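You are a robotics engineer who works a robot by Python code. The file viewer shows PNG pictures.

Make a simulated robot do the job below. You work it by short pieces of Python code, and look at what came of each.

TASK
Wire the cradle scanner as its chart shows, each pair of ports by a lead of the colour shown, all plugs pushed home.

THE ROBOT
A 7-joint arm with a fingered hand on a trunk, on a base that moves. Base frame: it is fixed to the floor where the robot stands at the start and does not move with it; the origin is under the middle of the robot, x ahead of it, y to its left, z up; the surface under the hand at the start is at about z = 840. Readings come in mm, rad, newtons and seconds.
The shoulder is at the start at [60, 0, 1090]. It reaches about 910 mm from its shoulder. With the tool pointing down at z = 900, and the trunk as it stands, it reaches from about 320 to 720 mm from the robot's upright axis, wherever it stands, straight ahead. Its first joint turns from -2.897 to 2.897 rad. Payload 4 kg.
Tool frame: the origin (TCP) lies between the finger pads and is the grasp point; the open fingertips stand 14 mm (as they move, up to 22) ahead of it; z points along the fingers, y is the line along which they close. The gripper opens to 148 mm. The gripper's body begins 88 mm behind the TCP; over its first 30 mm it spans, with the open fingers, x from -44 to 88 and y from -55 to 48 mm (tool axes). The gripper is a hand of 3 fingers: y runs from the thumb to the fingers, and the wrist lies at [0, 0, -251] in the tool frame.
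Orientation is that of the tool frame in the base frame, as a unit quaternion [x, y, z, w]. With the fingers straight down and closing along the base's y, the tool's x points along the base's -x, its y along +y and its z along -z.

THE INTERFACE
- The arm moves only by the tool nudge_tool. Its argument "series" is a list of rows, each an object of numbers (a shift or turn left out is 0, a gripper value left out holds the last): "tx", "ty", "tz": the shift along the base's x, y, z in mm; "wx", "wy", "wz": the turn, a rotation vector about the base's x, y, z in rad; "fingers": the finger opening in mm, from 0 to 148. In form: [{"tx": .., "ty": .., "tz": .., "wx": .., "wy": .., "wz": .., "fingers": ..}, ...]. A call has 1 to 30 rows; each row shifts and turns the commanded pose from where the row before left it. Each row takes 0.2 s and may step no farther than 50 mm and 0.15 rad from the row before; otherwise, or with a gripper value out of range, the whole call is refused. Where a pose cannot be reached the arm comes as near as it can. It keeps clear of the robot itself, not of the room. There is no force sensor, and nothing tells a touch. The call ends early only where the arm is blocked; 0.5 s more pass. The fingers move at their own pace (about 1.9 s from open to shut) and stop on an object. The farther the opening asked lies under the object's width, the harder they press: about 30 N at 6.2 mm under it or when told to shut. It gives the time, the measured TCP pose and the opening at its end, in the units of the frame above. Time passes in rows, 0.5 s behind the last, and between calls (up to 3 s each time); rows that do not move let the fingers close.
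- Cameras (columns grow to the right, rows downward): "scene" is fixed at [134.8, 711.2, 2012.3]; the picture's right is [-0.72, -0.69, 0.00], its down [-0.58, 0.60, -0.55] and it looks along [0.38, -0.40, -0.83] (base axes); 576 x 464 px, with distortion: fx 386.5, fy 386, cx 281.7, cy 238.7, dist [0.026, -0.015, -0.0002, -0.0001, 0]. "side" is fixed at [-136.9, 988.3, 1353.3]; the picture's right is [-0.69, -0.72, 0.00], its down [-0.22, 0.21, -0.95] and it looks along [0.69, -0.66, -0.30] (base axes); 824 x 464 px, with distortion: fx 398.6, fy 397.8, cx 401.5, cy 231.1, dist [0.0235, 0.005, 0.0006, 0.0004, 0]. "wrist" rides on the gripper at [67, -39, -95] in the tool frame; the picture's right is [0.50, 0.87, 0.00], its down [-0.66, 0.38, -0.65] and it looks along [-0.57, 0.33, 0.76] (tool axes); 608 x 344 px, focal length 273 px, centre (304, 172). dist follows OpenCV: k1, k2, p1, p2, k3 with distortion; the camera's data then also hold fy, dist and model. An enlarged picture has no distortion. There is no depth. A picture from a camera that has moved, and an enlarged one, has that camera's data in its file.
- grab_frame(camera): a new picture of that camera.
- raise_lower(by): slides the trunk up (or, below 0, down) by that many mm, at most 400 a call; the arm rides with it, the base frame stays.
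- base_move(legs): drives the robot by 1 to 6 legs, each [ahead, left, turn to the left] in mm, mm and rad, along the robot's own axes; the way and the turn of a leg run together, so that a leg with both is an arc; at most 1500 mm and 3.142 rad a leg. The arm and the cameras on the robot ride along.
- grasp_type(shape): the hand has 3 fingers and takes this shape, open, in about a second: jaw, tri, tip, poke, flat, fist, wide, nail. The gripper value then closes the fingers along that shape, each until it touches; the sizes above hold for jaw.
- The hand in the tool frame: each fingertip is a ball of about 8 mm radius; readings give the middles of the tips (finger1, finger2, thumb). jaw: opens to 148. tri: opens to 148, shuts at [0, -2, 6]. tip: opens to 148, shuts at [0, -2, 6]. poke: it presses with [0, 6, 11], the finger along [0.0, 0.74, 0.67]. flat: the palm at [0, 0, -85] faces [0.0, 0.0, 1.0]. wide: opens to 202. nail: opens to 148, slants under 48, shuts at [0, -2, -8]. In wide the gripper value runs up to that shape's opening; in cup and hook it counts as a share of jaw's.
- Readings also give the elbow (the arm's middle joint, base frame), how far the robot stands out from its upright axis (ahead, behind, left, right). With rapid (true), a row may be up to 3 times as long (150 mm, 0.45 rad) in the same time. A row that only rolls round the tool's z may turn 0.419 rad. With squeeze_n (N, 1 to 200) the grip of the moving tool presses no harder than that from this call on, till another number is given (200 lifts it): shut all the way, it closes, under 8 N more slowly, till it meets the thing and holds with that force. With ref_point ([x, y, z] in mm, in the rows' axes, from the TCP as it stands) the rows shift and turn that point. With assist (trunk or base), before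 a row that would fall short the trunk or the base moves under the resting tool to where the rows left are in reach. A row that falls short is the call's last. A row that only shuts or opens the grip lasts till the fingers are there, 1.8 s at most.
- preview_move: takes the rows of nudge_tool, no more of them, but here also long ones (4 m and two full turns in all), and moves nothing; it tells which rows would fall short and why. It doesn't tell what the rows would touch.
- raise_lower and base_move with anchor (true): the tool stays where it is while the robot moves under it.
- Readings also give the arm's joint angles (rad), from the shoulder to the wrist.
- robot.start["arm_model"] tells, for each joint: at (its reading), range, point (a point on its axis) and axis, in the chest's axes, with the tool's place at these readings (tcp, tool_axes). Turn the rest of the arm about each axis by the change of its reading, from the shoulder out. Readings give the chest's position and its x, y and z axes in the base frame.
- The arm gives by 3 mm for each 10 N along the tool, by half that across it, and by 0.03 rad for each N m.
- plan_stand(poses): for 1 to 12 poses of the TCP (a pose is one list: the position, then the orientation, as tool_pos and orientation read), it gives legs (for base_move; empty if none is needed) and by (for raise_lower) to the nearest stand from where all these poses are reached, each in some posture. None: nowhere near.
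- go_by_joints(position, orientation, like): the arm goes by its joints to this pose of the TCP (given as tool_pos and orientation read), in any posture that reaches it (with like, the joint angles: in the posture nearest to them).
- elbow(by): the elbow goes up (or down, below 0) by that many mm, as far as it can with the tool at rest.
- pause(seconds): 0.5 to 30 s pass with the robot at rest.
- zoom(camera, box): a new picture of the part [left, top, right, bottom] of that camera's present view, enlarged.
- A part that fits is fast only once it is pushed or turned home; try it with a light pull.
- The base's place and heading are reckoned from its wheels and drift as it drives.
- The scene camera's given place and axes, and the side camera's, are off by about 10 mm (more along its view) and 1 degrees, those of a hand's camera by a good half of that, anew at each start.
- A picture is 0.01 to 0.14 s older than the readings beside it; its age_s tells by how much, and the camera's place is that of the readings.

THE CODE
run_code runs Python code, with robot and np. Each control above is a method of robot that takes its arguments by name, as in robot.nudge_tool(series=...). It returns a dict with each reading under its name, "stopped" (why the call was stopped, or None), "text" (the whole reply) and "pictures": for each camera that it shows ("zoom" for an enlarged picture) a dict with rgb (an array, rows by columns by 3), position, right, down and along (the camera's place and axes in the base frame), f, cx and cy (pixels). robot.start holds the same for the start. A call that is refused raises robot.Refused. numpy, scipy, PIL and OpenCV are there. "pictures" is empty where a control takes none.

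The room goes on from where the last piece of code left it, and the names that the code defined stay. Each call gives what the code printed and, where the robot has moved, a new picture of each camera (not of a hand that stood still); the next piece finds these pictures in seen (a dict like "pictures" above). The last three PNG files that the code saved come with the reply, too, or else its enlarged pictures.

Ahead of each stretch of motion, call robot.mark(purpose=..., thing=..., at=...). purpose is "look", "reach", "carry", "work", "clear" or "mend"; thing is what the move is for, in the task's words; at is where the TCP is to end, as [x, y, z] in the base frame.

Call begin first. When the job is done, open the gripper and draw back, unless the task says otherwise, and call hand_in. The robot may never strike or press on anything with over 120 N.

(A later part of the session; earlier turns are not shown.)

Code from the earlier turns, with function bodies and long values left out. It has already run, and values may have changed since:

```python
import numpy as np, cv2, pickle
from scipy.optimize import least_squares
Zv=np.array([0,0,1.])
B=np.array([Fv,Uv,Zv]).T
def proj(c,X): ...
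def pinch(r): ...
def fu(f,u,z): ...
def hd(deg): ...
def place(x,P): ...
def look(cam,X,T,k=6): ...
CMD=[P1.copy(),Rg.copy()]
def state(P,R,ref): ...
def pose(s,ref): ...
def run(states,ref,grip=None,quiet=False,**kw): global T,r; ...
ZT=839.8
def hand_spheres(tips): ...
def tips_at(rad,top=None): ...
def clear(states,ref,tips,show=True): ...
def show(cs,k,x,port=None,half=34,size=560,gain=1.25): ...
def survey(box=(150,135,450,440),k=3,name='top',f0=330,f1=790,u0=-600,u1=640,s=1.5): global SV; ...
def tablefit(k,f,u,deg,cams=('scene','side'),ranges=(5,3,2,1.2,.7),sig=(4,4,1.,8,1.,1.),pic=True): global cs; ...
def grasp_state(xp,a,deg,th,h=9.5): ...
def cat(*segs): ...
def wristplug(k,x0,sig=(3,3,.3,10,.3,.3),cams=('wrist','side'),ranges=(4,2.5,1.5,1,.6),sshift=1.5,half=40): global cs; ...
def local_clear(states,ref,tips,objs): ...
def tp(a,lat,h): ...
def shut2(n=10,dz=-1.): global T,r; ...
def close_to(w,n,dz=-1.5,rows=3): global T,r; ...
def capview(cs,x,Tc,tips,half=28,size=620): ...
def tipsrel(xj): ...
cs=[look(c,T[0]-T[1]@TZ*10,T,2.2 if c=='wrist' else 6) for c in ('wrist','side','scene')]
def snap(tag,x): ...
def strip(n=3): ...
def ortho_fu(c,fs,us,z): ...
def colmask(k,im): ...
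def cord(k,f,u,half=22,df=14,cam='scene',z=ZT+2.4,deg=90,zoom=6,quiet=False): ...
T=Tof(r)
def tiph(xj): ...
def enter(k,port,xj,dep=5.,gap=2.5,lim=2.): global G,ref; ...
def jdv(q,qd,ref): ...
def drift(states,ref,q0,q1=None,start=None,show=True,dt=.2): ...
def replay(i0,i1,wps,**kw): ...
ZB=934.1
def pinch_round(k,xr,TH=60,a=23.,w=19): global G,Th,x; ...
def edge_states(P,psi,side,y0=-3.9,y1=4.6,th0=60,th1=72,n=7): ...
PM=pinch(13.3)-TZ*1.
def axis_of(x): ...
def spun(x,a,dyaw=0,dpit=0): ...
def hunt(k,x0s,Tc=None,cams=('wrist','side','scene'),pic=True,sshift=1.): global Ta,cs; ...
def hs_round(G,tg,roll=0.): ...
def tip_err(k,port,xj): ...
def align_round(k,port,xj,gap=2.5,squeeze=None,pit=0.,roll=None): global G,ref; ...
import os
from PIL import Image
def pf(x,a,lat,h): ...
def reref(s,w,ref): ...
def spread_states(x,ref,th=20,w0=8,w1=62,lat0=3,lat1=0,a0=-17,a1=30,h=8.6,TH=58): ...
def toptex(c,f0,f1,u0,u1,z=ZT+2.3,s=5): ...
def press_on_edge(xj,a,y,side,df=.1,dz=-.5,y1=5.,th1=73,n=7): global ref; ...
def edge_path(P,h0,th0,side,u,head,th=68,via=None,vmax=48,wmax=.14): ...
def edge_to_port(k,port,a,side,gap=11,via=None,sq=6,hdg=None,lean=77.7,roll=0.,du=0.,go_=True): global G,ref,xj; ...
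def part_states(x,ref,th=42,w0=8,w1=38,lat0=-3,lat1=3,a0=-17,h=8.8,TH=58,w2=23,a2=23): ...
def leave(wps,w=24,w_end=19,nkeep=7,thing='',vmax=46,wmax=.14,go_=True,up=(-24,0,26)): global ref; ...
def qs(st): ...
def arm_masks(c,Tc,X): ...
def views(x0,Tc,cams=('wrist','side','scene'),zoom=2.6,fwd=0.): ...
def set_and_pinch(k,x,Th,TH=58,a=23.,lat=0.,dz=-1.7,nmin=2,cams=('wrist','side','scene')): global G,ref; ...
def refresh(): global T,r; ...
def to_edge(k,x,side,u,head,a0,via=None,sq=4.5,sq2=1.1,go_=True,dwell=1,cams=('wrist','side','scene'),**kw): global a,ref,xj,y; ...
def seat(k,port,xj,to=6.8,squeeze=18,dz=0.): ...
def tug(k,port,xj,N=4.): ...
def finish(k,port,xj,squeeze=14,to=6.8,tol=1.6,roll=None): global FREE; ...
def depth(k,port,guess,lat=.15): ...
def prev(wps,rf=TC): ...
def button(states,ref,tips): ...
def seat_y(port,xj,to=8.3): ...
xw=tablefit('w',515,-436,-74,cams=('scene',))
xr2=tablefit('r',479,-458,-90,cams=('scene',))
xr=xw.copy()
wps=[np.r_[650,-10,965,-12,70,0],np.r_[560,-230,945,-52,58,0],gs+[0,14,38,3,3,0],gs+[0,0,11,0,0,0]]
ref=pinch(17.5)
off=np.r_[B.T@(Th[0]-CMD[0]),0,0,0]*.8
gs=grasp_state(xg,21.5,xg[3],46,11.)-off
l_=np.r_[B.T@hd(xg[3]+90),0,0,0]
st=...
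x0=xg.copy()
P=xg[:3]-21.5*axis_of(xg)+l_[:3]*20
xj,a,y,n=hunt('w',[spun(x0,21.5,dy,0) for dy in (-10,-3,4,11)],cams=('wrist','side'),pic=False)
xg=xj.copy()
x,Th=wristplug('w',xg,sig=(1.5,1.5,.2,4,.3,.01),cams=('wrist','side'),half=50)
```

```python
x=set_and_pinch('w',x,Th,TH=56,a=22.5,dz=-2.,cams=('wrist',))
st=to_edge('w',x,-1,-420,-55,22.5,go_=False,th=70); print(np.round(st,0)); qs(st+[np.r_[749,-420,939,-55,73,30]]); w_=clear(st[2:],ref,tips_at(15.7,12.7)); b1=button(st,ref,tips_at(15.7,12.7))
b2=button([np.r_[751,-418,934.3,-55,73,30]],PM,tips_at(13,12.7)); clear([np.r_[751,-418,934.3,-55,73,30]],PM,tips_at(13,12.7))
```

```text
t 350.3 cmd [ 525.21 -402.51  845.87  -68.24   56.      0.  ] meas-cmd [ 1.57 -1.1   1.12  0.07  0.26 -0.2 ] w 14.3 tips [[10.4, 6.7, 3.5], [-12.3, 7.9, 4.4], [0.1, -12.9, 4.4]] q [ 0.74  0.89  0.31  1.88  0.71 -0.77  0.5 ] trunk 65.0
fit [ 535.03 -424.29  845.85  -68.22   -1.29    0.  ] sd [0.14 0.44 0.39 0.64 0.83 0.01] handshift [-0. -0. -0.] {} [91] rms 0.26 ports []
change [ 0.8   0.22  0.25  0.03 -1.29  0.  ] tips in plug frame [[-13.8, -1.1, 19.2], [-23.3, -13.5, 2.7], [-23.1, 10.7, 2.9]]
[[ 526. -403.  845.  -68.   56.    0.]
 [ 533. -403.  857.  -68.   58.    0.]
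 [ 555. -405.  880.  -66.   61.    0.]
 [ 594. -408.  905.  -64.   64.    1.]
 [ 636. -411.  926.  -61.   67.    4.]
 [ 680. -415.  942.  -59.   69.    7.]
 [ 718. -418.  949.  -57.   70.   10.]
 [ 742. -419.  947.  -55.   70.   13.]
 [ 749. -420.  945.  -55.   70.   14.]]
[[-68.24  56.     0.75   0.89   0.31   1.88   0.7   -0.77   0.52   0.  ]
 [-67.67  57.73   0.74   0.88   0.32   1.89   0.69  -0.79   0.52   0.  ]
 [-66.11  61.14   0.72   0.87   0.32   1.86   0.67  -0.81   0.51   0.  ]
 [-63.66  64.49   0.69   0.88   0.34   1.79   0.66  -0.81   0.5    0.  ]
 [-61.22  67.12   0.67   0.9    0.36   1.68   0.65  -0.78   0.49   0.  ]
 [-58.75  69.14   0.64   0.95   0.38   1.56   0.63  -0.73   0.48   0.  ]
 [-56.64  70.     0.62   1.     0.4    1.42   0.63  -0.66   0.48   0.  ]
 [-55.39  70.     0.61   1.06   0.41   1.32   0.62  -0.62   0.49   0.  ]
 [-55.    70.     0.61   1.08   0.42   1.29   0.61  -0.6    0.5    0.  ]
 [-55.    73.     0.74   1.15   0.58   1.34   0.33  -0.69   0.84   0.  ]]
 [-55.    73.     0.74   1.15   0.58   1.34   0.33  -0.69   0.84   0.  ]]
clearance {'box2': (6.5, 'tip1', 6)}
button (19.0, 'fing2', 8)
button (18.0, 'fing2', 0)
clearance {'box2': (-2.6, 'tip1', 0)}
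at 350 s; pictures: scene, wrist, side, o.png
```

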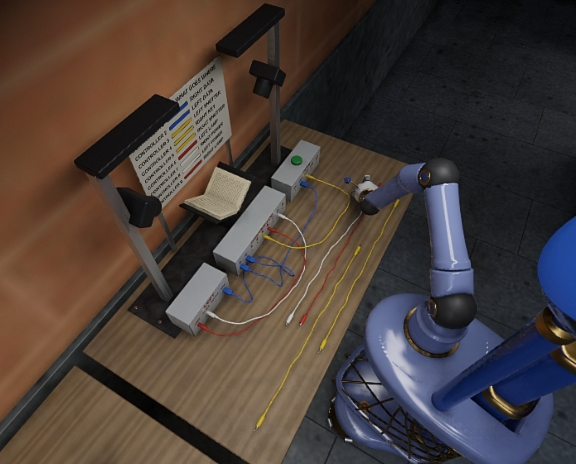

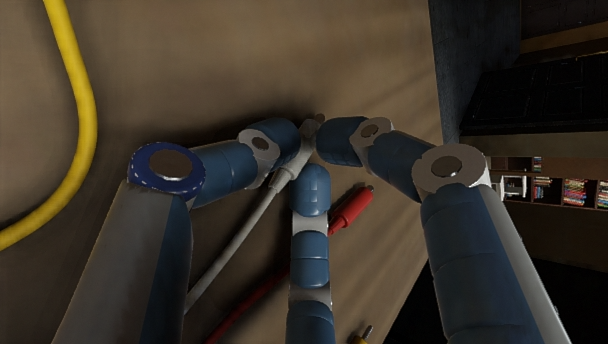

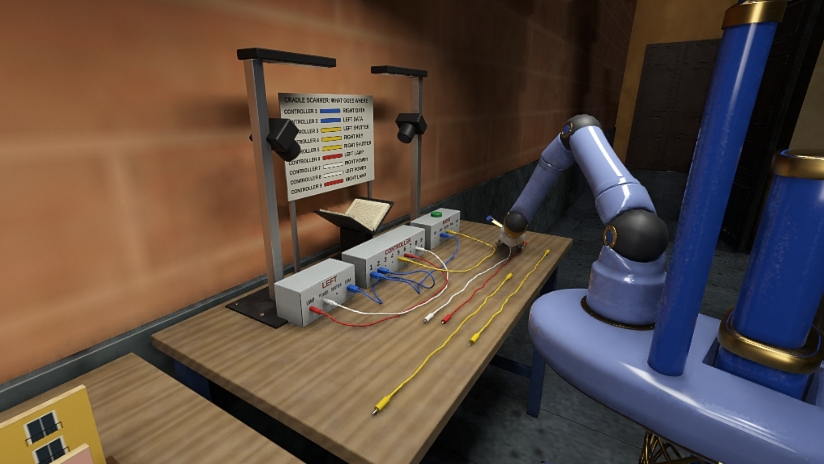

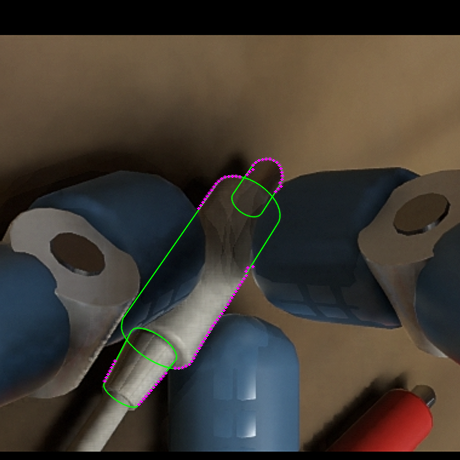

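```python
ok=to_edge('w',x,-1,-420,-55,22.8,th=70,ddz=0.); print(ok)
```

```text
t 352.5 cmd [ 749.2 -420.   945.4  -55.    70.    14. ] meas-cmd [ 1.25 -0.79  1.93  0.09 -0.09 -0.37] w 11.0 tips [[6.0, 4.1, 3.9], [-10.0, 7.2, 4.7], [-0.1, -12.1, 4.4]] q [ 0.6   1.08  0.42  1.28  0.62 -0.59  0.48] trunk 65.0
fit [ 761.39 -442.58  950.5   -55.14   20.7     0.  ] sd [0.57 0.95 0.95 1.64 3.57 0.01] handshift [-1.   -0.34  0.06] {} [58, 0, 9] rms 0.28 ports []
tips in plug frame [[-16.6, -2.6, 18.0], [-24.7, -10.2, 6.1], [-23.9, 11.1, 10.3]] a 24.3 y -7.9 hand-cmd [-0.35 -0.73  1.04]
NOT OK 67 24.325439527717784 -7.949230458172336
False
at 352 s; pictures: scene, wrist, side, o1.png
```

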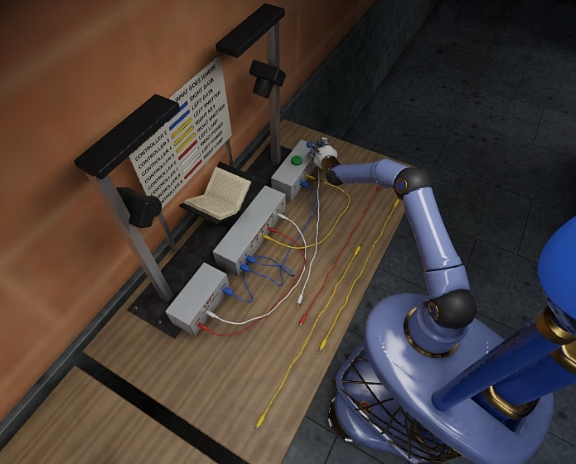

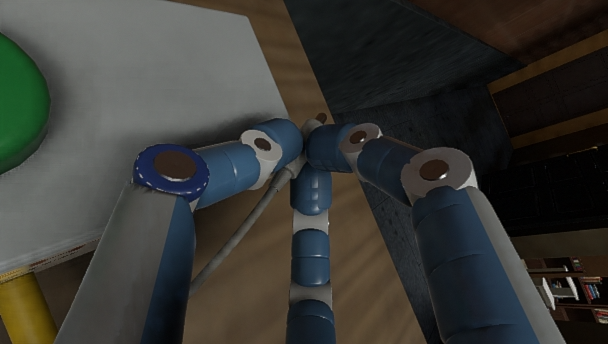

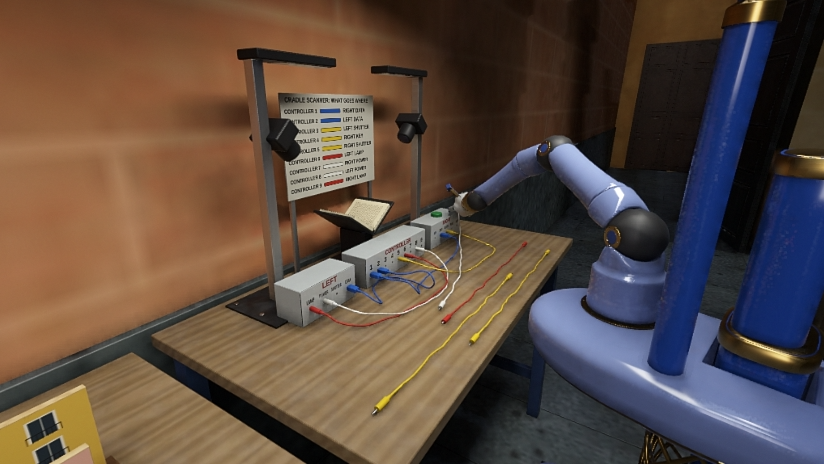

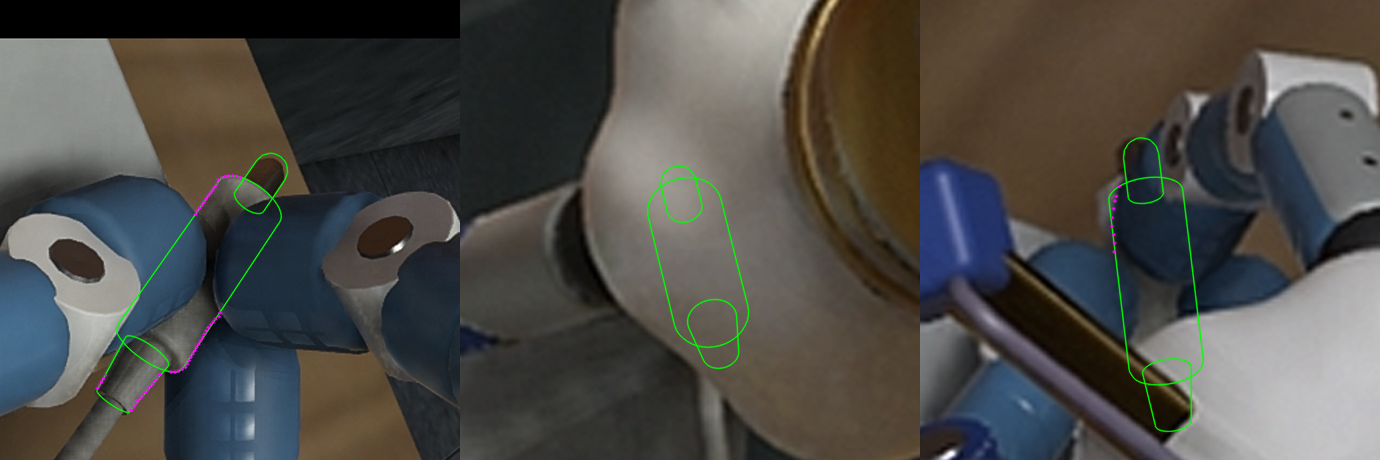

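```python
cen=fu(750,-421,941)
cw=look('wrist',cen,T,2.2); c2=look('scene',cen,T,6); c3=look('side',cen,T,6)
def crop(c,X,half,size=600,gain=1.4):
    sc=c['f']/((X-c['position'])@c['along']); uv=proj(c,X); h=half*sc
    M=np.array([[2*h/size,0,uv[0]-h],[0,2*h/size,uv[1]-h]]); im=cv2.warpAffine(c['rgb'],M,(size,size),flags=cv2.INTER_CUBIC|cv2.WARP_INVERSE_MAP)
    return np.clip(im*gain,0,255).astype(np.uint8)
Image.fromarray(np.hstack([crop(cw,cen,45),crop(c2,cen,70),crop(c3,cen,70)])).save('z.png')
```

```text
at 352 s; pictures: z.png
```

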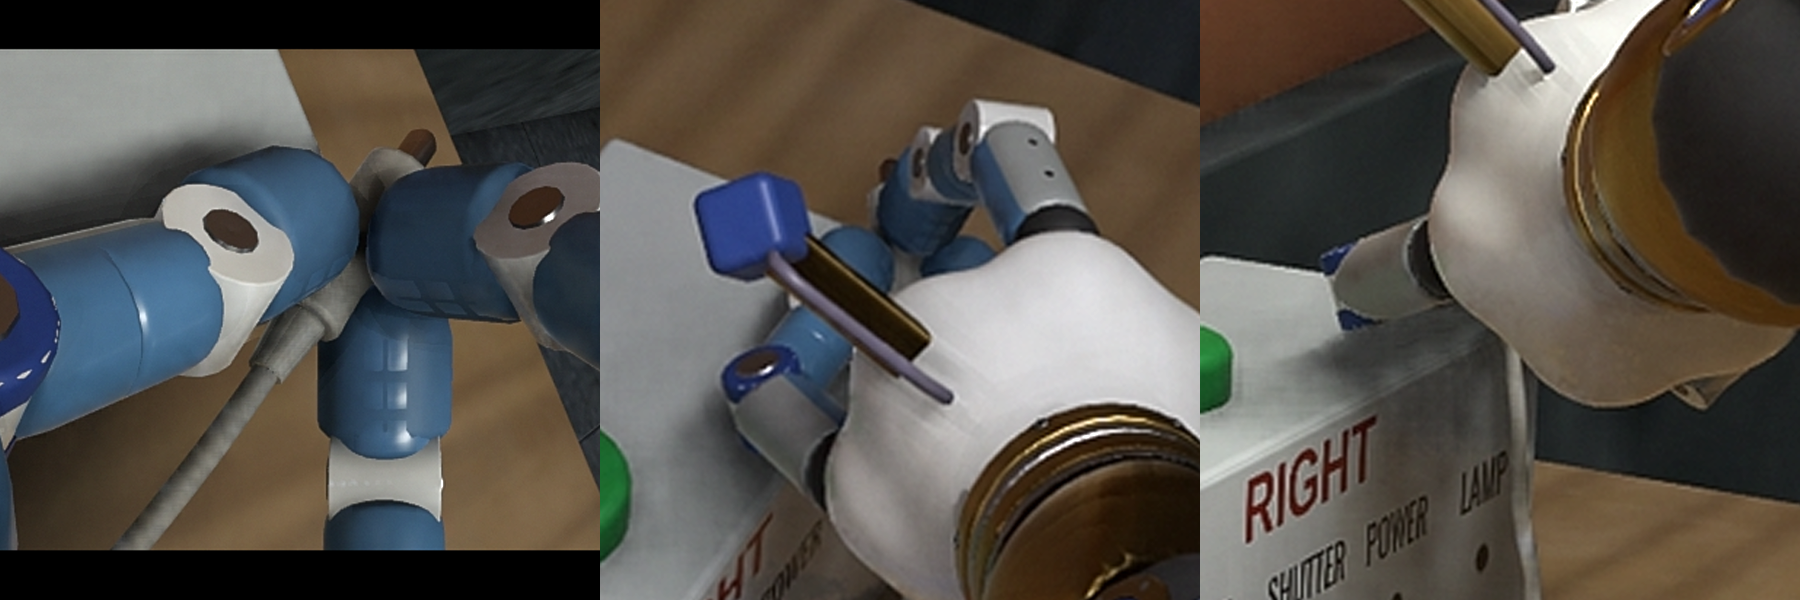

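```python
x0=xj.copy(); x0[2]-=1.2
xj,a,y,n=hunt('w',[spun(x0,a,dy,p) for dy,p in ((0,-4),(0,0),(4,3),(-4,3),(0,7))],cams=('wrist',),sshift=.3); os.replace('o.png','o1.png')
print(xj[:3]-a*axis_of(xj))
```

```text
fit [ 762.31 -442.7   949.61  -55.97   18.66    0.  ] sd [0.39 0.84 0.74 1.55 3.44 0.01] handshift [0. 0. 0.] {} [56] rms 0.24 ports []
tips in plug frame [[-17.2, -2.6, 18.3], [-24.8, -10.2, 6.0], [-24.5, 11.0, 10.4]] a 24.7 y -8.0 hand-cmd [ 0.66 -0.39  0.98]
[ 749.23 -423.34  941.72]
at 352 s; pictures: o1.png
```

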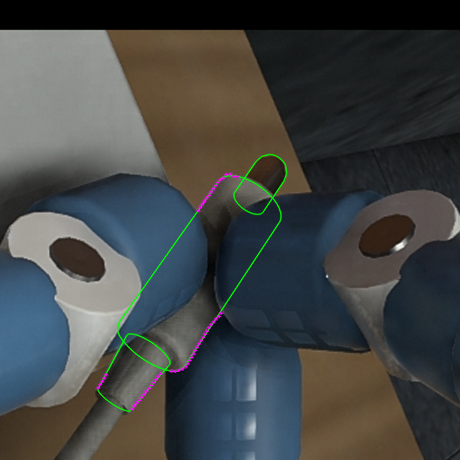

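```python
st,Pt=press_on_edge(xj,a,y,-1,df=-.2,dz=-.8,n=9); print(Pt)
st=[s_+[0,-3.*i/(len(st)-1),0,0,0,0] for i,s_ in enumerate(st)]; Pt[1]-=2
print(np.round(st,1))
robot.mark(purpose='work',thing='white plug, pressed on the edge up between the fingertips',at=list(pose(st[-1],ref)[0]))
run(st,ref,squeeze_n=1.)
x0=np.r_[Pt,xj[3],0,0]; x0[:3]+=a*axis_of(x0)
xj,a,y,n=hunt('w',[spun(x0,a,0,p) for p in (-3,4,11,18)])
```

```text
[ 748.4  -423.34  939.1 ]
[[ 747.2 -420.2  945.7  -55.    70.    14. ]
 [ 747.4 -420.5  943.3  -55.    70.4   16. ]
 [ 747.6 -420.7  941.7  -55.    70.8   18. ]
 [ 747.9 -420.9  940.1  -55.    71.1   20. ]
 [ 748.3 -421.   938.5  -55.    71.5   22. ]
 [ 748.9 -421.   937.   -55.    71.9   24. ]
 [ 749.4 -421.   935.6  -55.    72.2   26. ]
 [ 750.1 -420.9  934.2  -55.    72.6   28. ]
 [ 750.9 -420.7  932.8  -55.    73.    30. ]]
t 354.5 cmd [ 750.88 -420.74  932.83  -55.     73.     30.  ] meas-cmd [-0.2  -0.    4.8  -0.12  0.32 -0.16] w 11.4 tips [[9.9, 5.7, 4.6], [-5.7, 10.6, 3.5], [-0.3, -13.9, 7.0]] q [ 0.72  1.17  0.58  1.31  0.33 -0.7   0.83] trunk 65.0
fit [ 764.38 -443.31  937.17  -52.46   -5.63   -0.  ] sd [1.14 1.56 1.39 0.74 1.8  0.01] handshift [-0.02 -0.04 -0.01] {} [43, 0, 0] rms 0.38 ports []
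tips in plug frame [[-22.9, -6.0, 11.0], [-25.9, -11.1, -4.3], [-24.1, 13.7, 0.6]] a 25.0 y 2.0 hand-cmd [-0.11 -0.01  2.39]
at 355 s; pictures: scene, wrist, side, o.png
```

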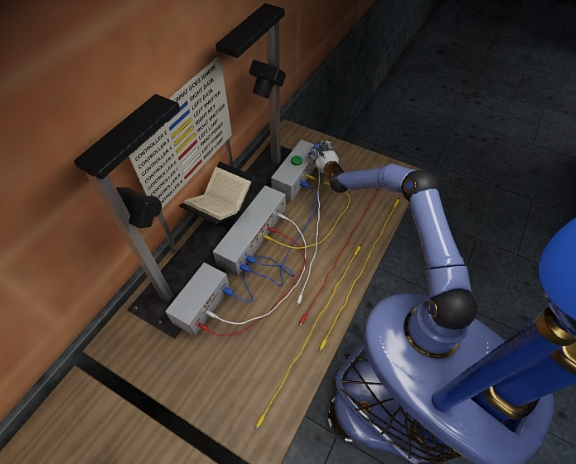

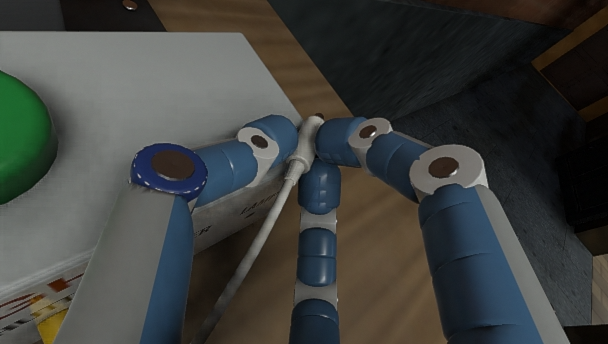

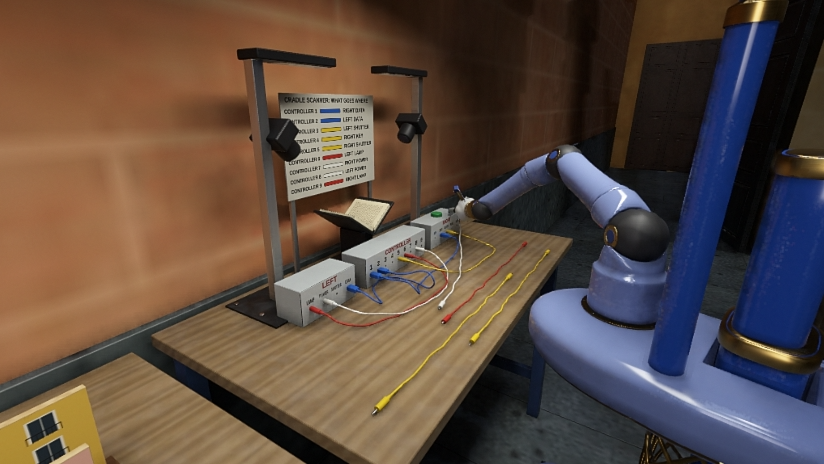

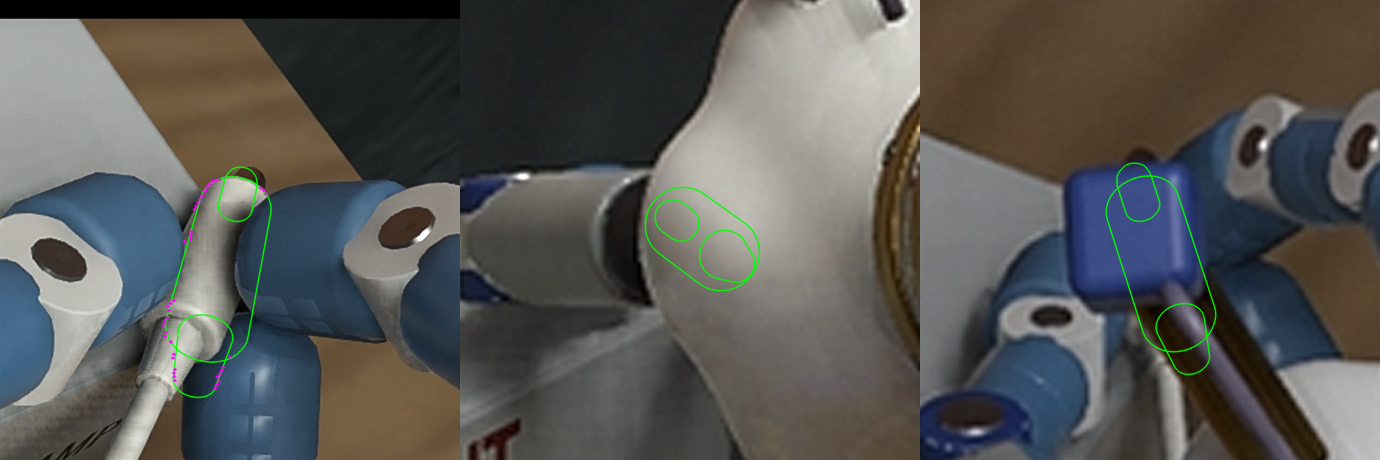

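```python
Tc=(T[0]-Zv*1.,T[1]); g=[]
for dz in (0,):
  for fa in (24,27,30):
    for yaw in (-62,-54):
        for p in (2,10,18):
            x0=np.r_[749.,-424,940.6,yaw,p,0]; x0[:3]+=(fa-2)*axis_of(x0); g.append(x0)
xj,a,y,n=hunt('w',g,Tc=Tc,cams=('wrist',),sshift=.3,pic=False); print(xj[:3]-a*axis_of(xj),n)
show(cs,'w',xj,half=34,size=800,gain=1.3)
```

```text
fit [ 767.73 -446.89  943.85  -54.36   13.59   -0.  ] sd [0.57 0.98 2.18 1.5  6.25 0.01] handshift [-0.  0.  0.] {} [53] rms 0.36 ports []
tips in plug frame [[-23.9, -7.3, 13.9], [-31.6, -12.6, 0.4], [-29.0, 12.2, 4.7]] a 30.3 y -2.5 hand-cmd [-0.2   0.06  3.79]
[ 750.58 -422.96  936.74] 53
at 355 s; pictures: o.png
```

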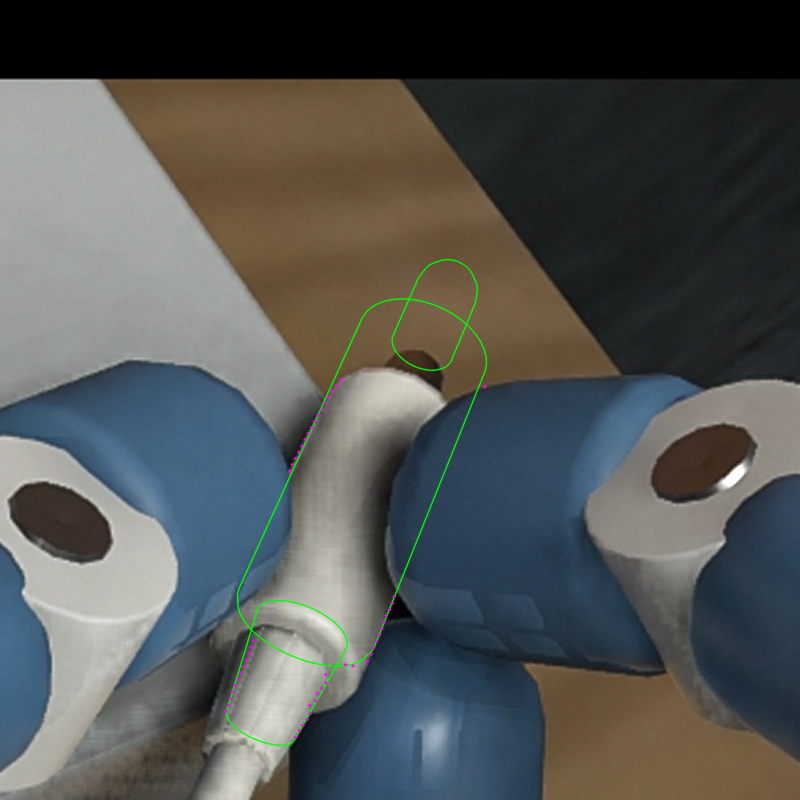

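```python
c=cs[0]; cen=place(xj,np.array([[-6.,0,0]]))[0]; sc=c['f']/((cen-c['position'])@c['along']); uv0=proj(c,cen); px=lambda X,Y:uv0+(np.array([X,Y])-400)/400*34*sc
def f_(p):
    x_=np.r_[p,0]; Q=place(x_,np.array([[0,0,0],[-30.,0,0],[-39,0,0],[6.75,0,0]])); uv=proj(c,Q)
    d=c['f']/((Q[1]-c['position'])@c['along'])*11.6
    return np.r_[(uv[0]-px(388,420))/3,uv[1]-px(287,652),(uv[2]-px(243,752))/3,(uv[3]-px(412,381)),(d-150/400*34*sc)]
so=least_squares(f_,[762,-443,940,-65,0]); print(so.x,so.fun.round(1))
xj,a,y,n=hunt('w',[np.r_[so.x,0]],Tc=Tc,cams=('wrist',),sshift=.3,pic=False); print(xj[:3]-a*axis_of(xj),n)
show(cs,'w',xj,half=34,size=800,gain=1.3)
```

```text
[ 765.02 -445.86  936.91  -58.52   -0.15] [ 0.5  0.5 -0.3  0.8  0.7 -1.9 -0.1 -0.3  0.2]
fit [ 763.03 -440.88  940.81  -58.9    -2.18    0.  ] sd [0.48 0.85 0.71 0.39 1.31 0.01] handshift [ 0.   -0.01 -0.01] {} [60] rms 0.20 ports []
tips in plug frame [[-18.6, -8.5, 10.2], [-21.9, -14.1, -4.8], [-22.6, 10.8, -0.1]] a 22.3 y 2.1 hand-cmd [-0.19  0.05  3.79]
[ 751.53 -421.83  941.65] 60
at 355 s; pictures: o.png
```

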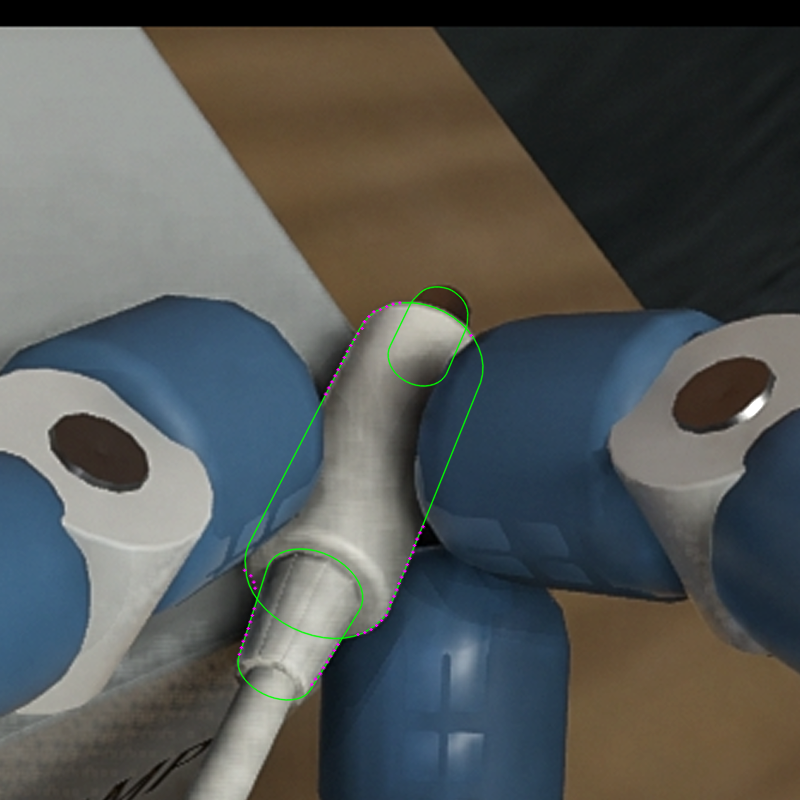

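```python
ref=PM; s=state(*CMD,ref)
run([s+[-1.2,0,1.,0,0,0],s+[-2.6,0,2.3,0,0,0]],ref)
x0=xj.copy(); x0[0]-=2.2; x0[2]-=.4
xj,a,y,n=hunt('w',[spun(x0,a,dy,p) for dy,p in ((0,0),(3,0),(0,4),(3,6),(-3,3))],Tc=(T[0]-Zv*1.,T[1]),cams=('wrist',),sshift=.3,pic=False); print(xj[:3]-a*axis_of(xj),n)
show(cs,'w',xj,half=34,size=700,gain=1.3)
```

```text
t 355.2 cmd [ 748.28 -420.74  935.13  -55.     73.     30.  ] meas-cmd [ 2.51 -0.03  1.9   0.05  0.45 -0.19] w 11.3 tips [[9.9, 5.7, 4.6], [-5.9, 9.4, 4.3], [-0.3, -13.9, 7.0]] q [ 0.73  1.17  0.58  1.31  0.32 -0.7   0.84] trunk 65.0
fit [ 762.94 -441.02  939.91  -59.45   -2.51   -0.  ] sd [0.48 0.86 0.75 0.38 1.31 0.01] handshift [-0.  0.  0.] {} [58] rms 0.21 ports []
tips in plug frame [[-18.7, -8.4, 10.5], [-21.3, -12.7, -5.0], [-22.7, 10.8, 0.1]] a 22.0 y 2.2 hand-cmd [2.5  0.03 0.89]
[ 751.76 -422.07  940.88] 58
at 355 s; pictures: scene, wrist, side, o.png
```

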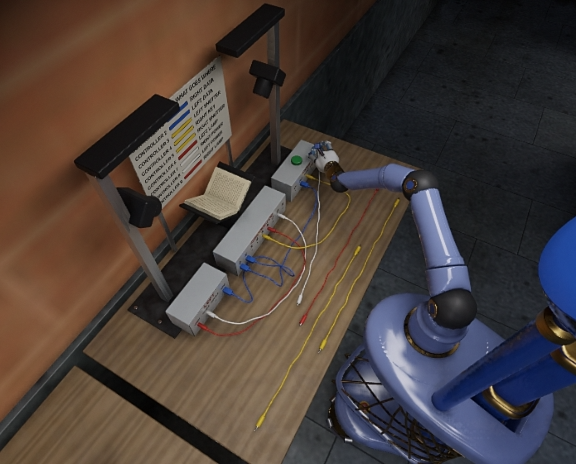

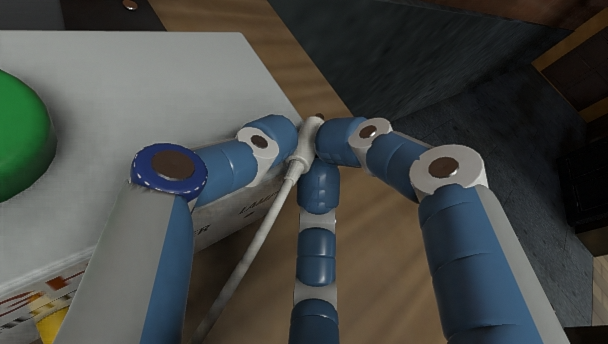

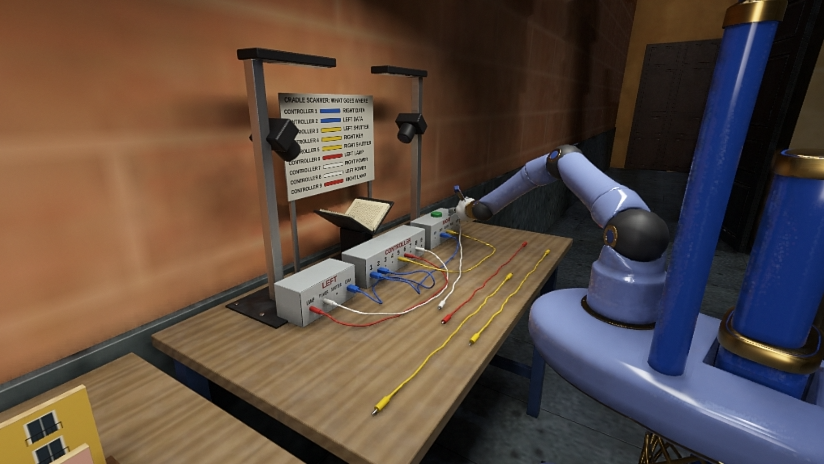

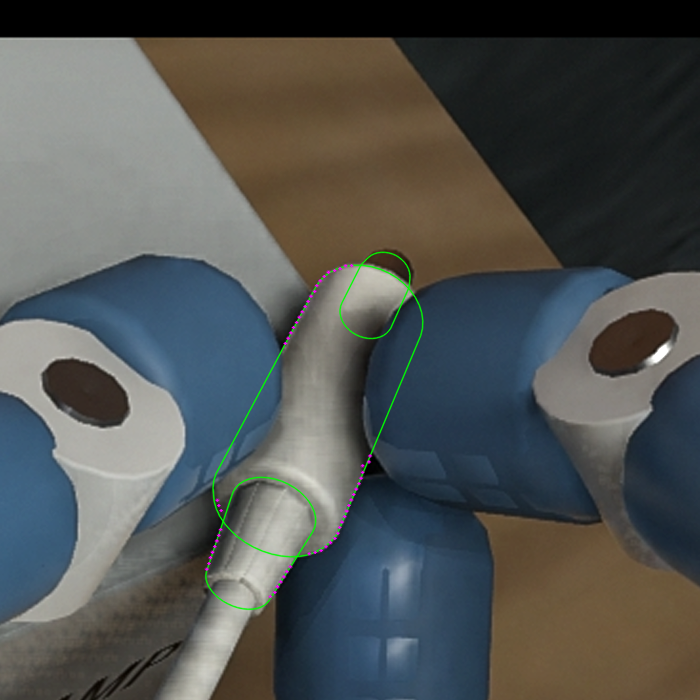

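```python
s=state(*CMD,ref)
run([s+[-.6,0,.8,0,0,0],s+[-1.7,0,1.0,0,0,0]],ref)
x0=xj.copy(); x0[0]-=2.2
xj,a,y,n=hunt('w',[spun(x0,a,dy,p) for dy,p in ((0,0),(3,0),(0,4),(3,6),(-3,3))]+[xj],Tc=(T[0]-Zv*.8,T[1]),cams=('wrist',),sshift=.3,pic=False); print(xj[:3]-a*axis_of(xj),n)
show(cs,'w',xj,half=34,size=700,gain=1.3)
```

```text
t 356.1 cmd [ 746.58 -420.74  936.13  -55.     73.     30.  ] meas-cmd [ 1.84 -1.16  1.08  0.09  0.06 -0.22] w 11.3 tips [[10.9, 5.2, 4.8], [-12.5, 7.6, 5.7], [0.1, -14.3, 5.6]] q [ 0.73  1.16  0.58  1.32  0.32 -0.69  0.84] trunk 65.0
fit [ 758.64 -442.68  944.57  -60.32    5.72   -0.  ] sd [0.45 0.76 0.68 0.4  1.41 0.01] handshift [-0.  0.  0.] {} [75] rms 0.22 ports []
tips in plug frame [[-16.3, -6.2, 9.5], [-22.9, -9.4, -12.8], [-23.8, 12.5, -0.1]] a 23.4 y 6.4 hand-cmd [ 1.85 -1.14  0.29]
[ 747.12 -422.46  942.24] 75
at 356 s; pictures: scene, wrist, side, o.png
```

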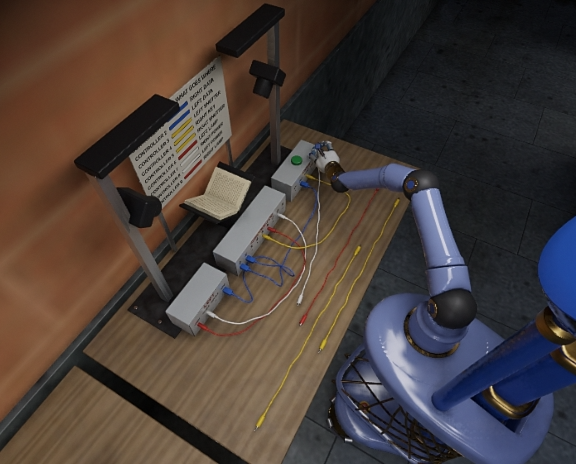

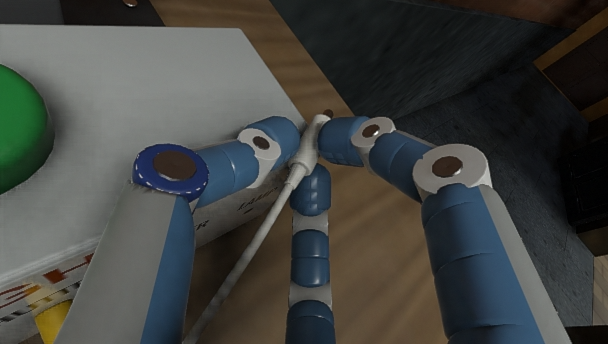

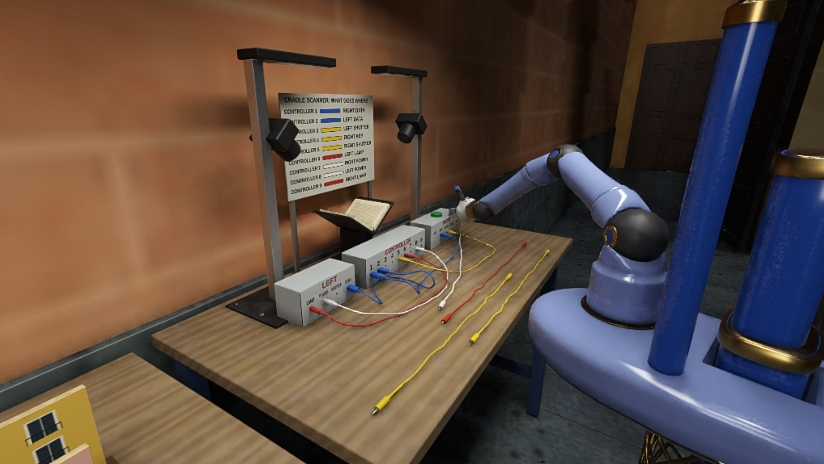

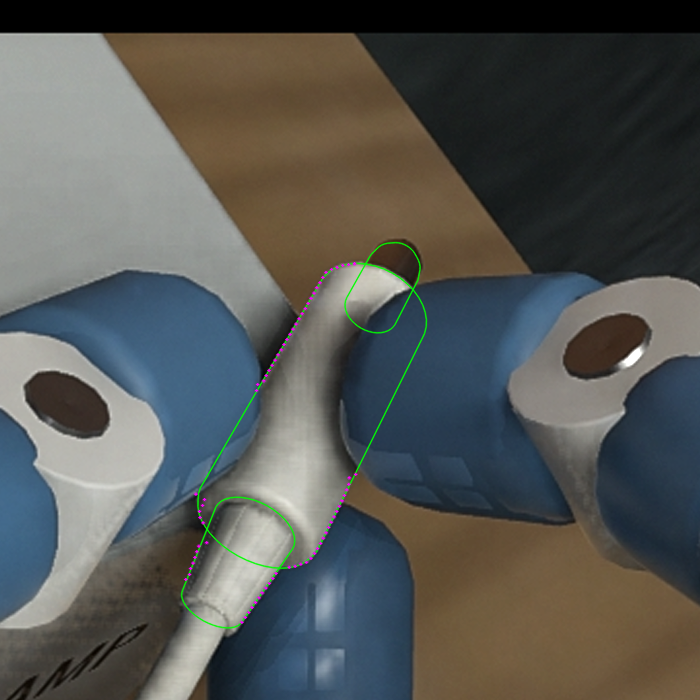

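```python
port='RPOWER'
via=[np.r_[697,-412,ZB+14,-36,77,4],np.r_[694,-388,886,-6,77,0]]
st=edge_to_port('w',port,23.4,-1,go_=False,hdg=-1.,lean=76,via=via); qs(st); clear(st[4:],ref,tips_at(12.5)); b1=button(st,ref,tips_at(13))
if b1>8: xj=edge_to_port('w',port,23.4,-1,hdg=-1.,sq=8,lean=76,via=via)
```

```text
[[-55.    73.     0.74   1.16   0.58   1.33   0.32  -0.7    0.85   0.  ]
 [-55.    74.     0.74   1.16   0.58   1.34   0.31  -0.72   0.85   0.  ]
 [-55.    75.84   0.69   1.14   0.53   1.34   0.36  -0.76   0.77   0.  ]
 [-51.98  77.     0.68   1.08   0.46   1.43   0.34  -0.78   0.66   0.  ]
 [-41.33  77.     0.8    1.03   0.47   1.56   0.01  -0.73   0.74   0.  ]
 [-29.16  77.     0.94   1.08   0.54   1.55  -0.42  -0.64   0.87   0.  ]
 [-16.63  77.     1.07   1.22   0.65   1.44  -0.97  -0.54   1.1    0.  ]
 [ -5.06  76.95   1.1    1.33   0.67   1.29  -1.55  -0.58   1.5    0.  ]
 [ -1.    76.     1.05   1.34   0.63   1.24  -1.65  -0.61   1.61   0.  ]]
 [ -1.    76.     1.05   1.34   0.63   1.24  -1.65  -0.61   1.61   0.  ]]
clearance {'box2': (5.8, 'tip1', 0), 'table': (15.8, 'fing2', 12)}
button (22.5, 'fing2', 4)
t 360.1 cmd [ 705.17 -370.36  879.08   -1.     76.      0.  ] meas-cmd [ 2.79 -2.76  0.72 -0.17  0.06 -0.22] w 11.3 tips [[9.2, 5.3, 4.6], [-11.1, 7.0, 6.3], [-0.4, -11.8, 4.2]] q [ 1.04  1.33  0.62  1.24 -1.64 -0.61  1.61] trunk 65.0
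fit [ 730.22 -372.31  880.07    1.34    7.18   -0.  ] sd [0.3  0.43 0.28 0.77 0.67 0.01] handshift [0.25 0.06 0.17] {} [68, 33, 39] rms 0.28 ports []
tips in plug frame [[-19.8, 1.1, 12.5], [-24.7, -10.5, -3.6], [-25.8, 11.3, -3.2]] a 25.3 y 3.4 hand-cmd [ 1.64 -1.31  0.52]
anchor [1.54 0.41 0.63] sd [0.29 0.14 0.11] corr 0.92 5312
fit [ 730.06 -371.36  880.44    1.27    7.23   -0.  ] sd [0.3  0.35 0.24 0.61 0.56 0.01] handshift [-0.16 -0.61  0.33] {} [70, 33, 40] rms 0.33 ports []
front-port [-19.02  -1.     1.36] tip-port [-9.59 -0.79  2.55] hand-cmd [ 1.39 -0.21  0.96]
tips in plug frame [[-19.9, 1.3, 12.6], [-24.8, -10.3, -3.5], [-25.9, 11.4, -3.1]]
at 360 s; pictures: scene, wrist, side, o.png
```

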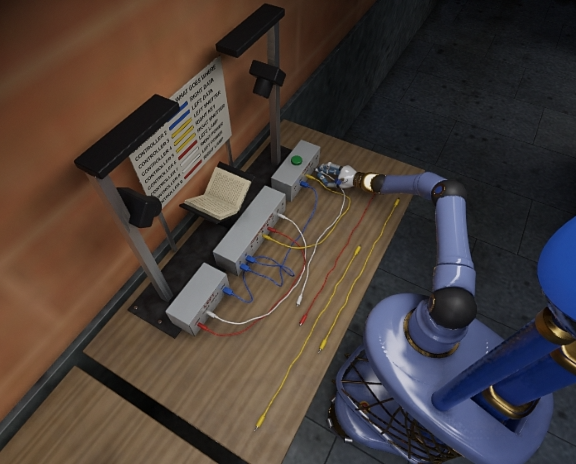

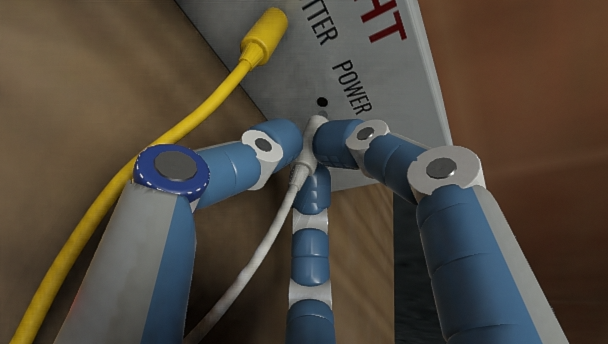

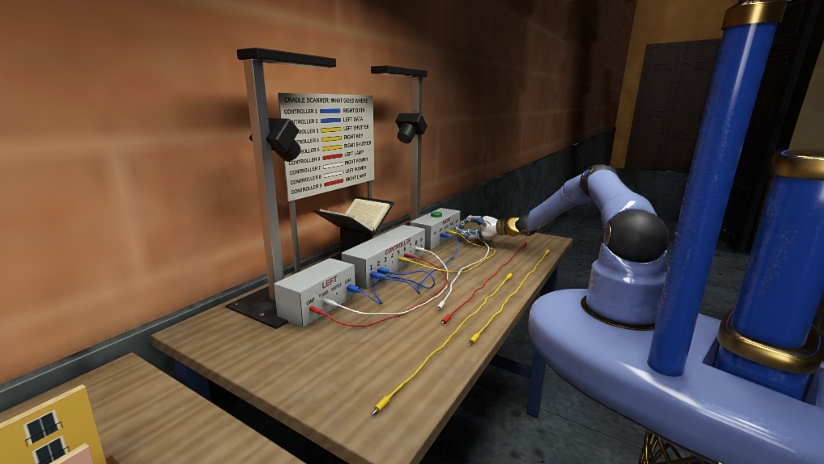

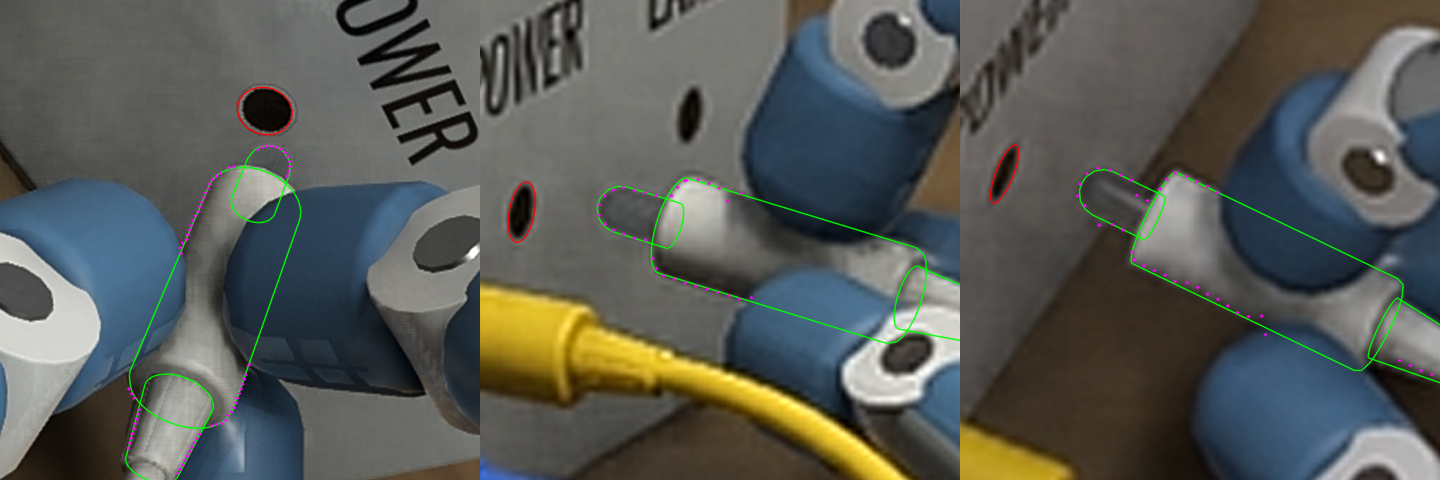

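```python
xb=xj.copy(); xb[4]-=1.2
xj=finish('w',port,xb,to=7.3)
```

```text
t 361.3 cmd [ 737.07 -370.36  879.08   -2.26   69.96    0.  ] meas-cmd [ 1.95 -1.58  1.27  0.07  0.25 -0.25] w 9.8 tips [[9.2, 5.3, 4.6], [-9.7, 6.8, 6.2], [0.3, -11.0, 4.9]] q [ 0.99  1.26  0.57  1.25 -1.66 -0.53  1.71] trunk 65.0
anchor [1.35 0.38 0.23] sd [0.3  0.16 0.14] corr 0.93 4629
fit [ 736.88 -369.98  878.2    -0.13   -0.47   -0.  ] sd [0.31 0.36 0.27 0.63 0.57 0.01] handshift [-0.18 -0.35  0.01] {} [63, 27, 37] rms 0.31 ports []
front-port [-12.2    0.38  -0.88] tip-port [-2.7   0.36 -0.95] hand-cmd [1.16 0.02 0.24]
tips in plug frame [[-20.4, 1.1, 12.4], [-24.4, -9.6, -2.9], [-25.0, 10.8, -2.7]]
t 363.2 cmd [ 756.37 -370.35  879.13   -2.26   69.96    0.  ] meas-cmd [-4.09 -0.09  1.21  0.04  0.19 -0.23] w 10.1 tips [[6.6, 4.8, 4.3], [-9.9, 7.5, 4.9], [0.3, -11.0, 4.9]] q [ 0.94  1.28  0.55  1.19 -1.68 -0.53  1.77] trunk 65.0
anchor [-0.79  0.33  1.31] sd [0.18 0.11 0.12] corr 0.94 3704
fit [ 749.03 -370.33  879.05    1.04   -2.31    0.  ] sd [0.37 0.14 0.14 0.98 0.96 0.01] handshift [ 0.07 -0.31  0.32] {} [51, 16, 18] rms 0.40 ports []
front-port [-0.04  0.03 -0.03] tip-port [ 9.45  0.2  -0.41] hand-cmd [-4.83  0.02  1.64]
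tips in plug frame [[-20.5, 0.6, 10.9], [-24.5, -9.8, -1.6], [-23.4, 11.3, -2.0]]
t 364.0 cmd [ 748.28 -370.35  879.13   -2.26   69.96    0.  ] meas-cmd [ 2.17 -0.4   0.68  0.17  0.32 -0.3 ] w 10.0 tips [[8.4, 5.3, 3.4], [-9.9, 7.5, 4.9], [0.3, -11.0, 4.9]] q [ 0.95  1.27  0.56  1.2  -1.66 -0.53  1.75] trunk 65.0
anchor [0.08 1.   0.79] sd [0.18 0.11 0.11] corr 0.94 3908
fit [ 748.99 -370.33  879.07   -0.21   -1.89    0.  ] sd [0.39 0.14 0.13 1.03 1.01 0.01] handshift [ 0.07 -0.39  0.37] {} [51, 17, 21] rms 0.40 ports []
front-port [-0.08  0.03 -0.01] tip-port [ 9.41 -0.01 -0.32] hand-cmd [2.29 0.61 1.16]
tips in plug frame [[-21.7, 1.3, 12.6], [-25.1, -9.7, -1.9], [-24.6, 11.4, -2.4]]
pull N 3.8
at 364 s; pictures: scene, wrist, side, o1.png, o2.png, o.png
```

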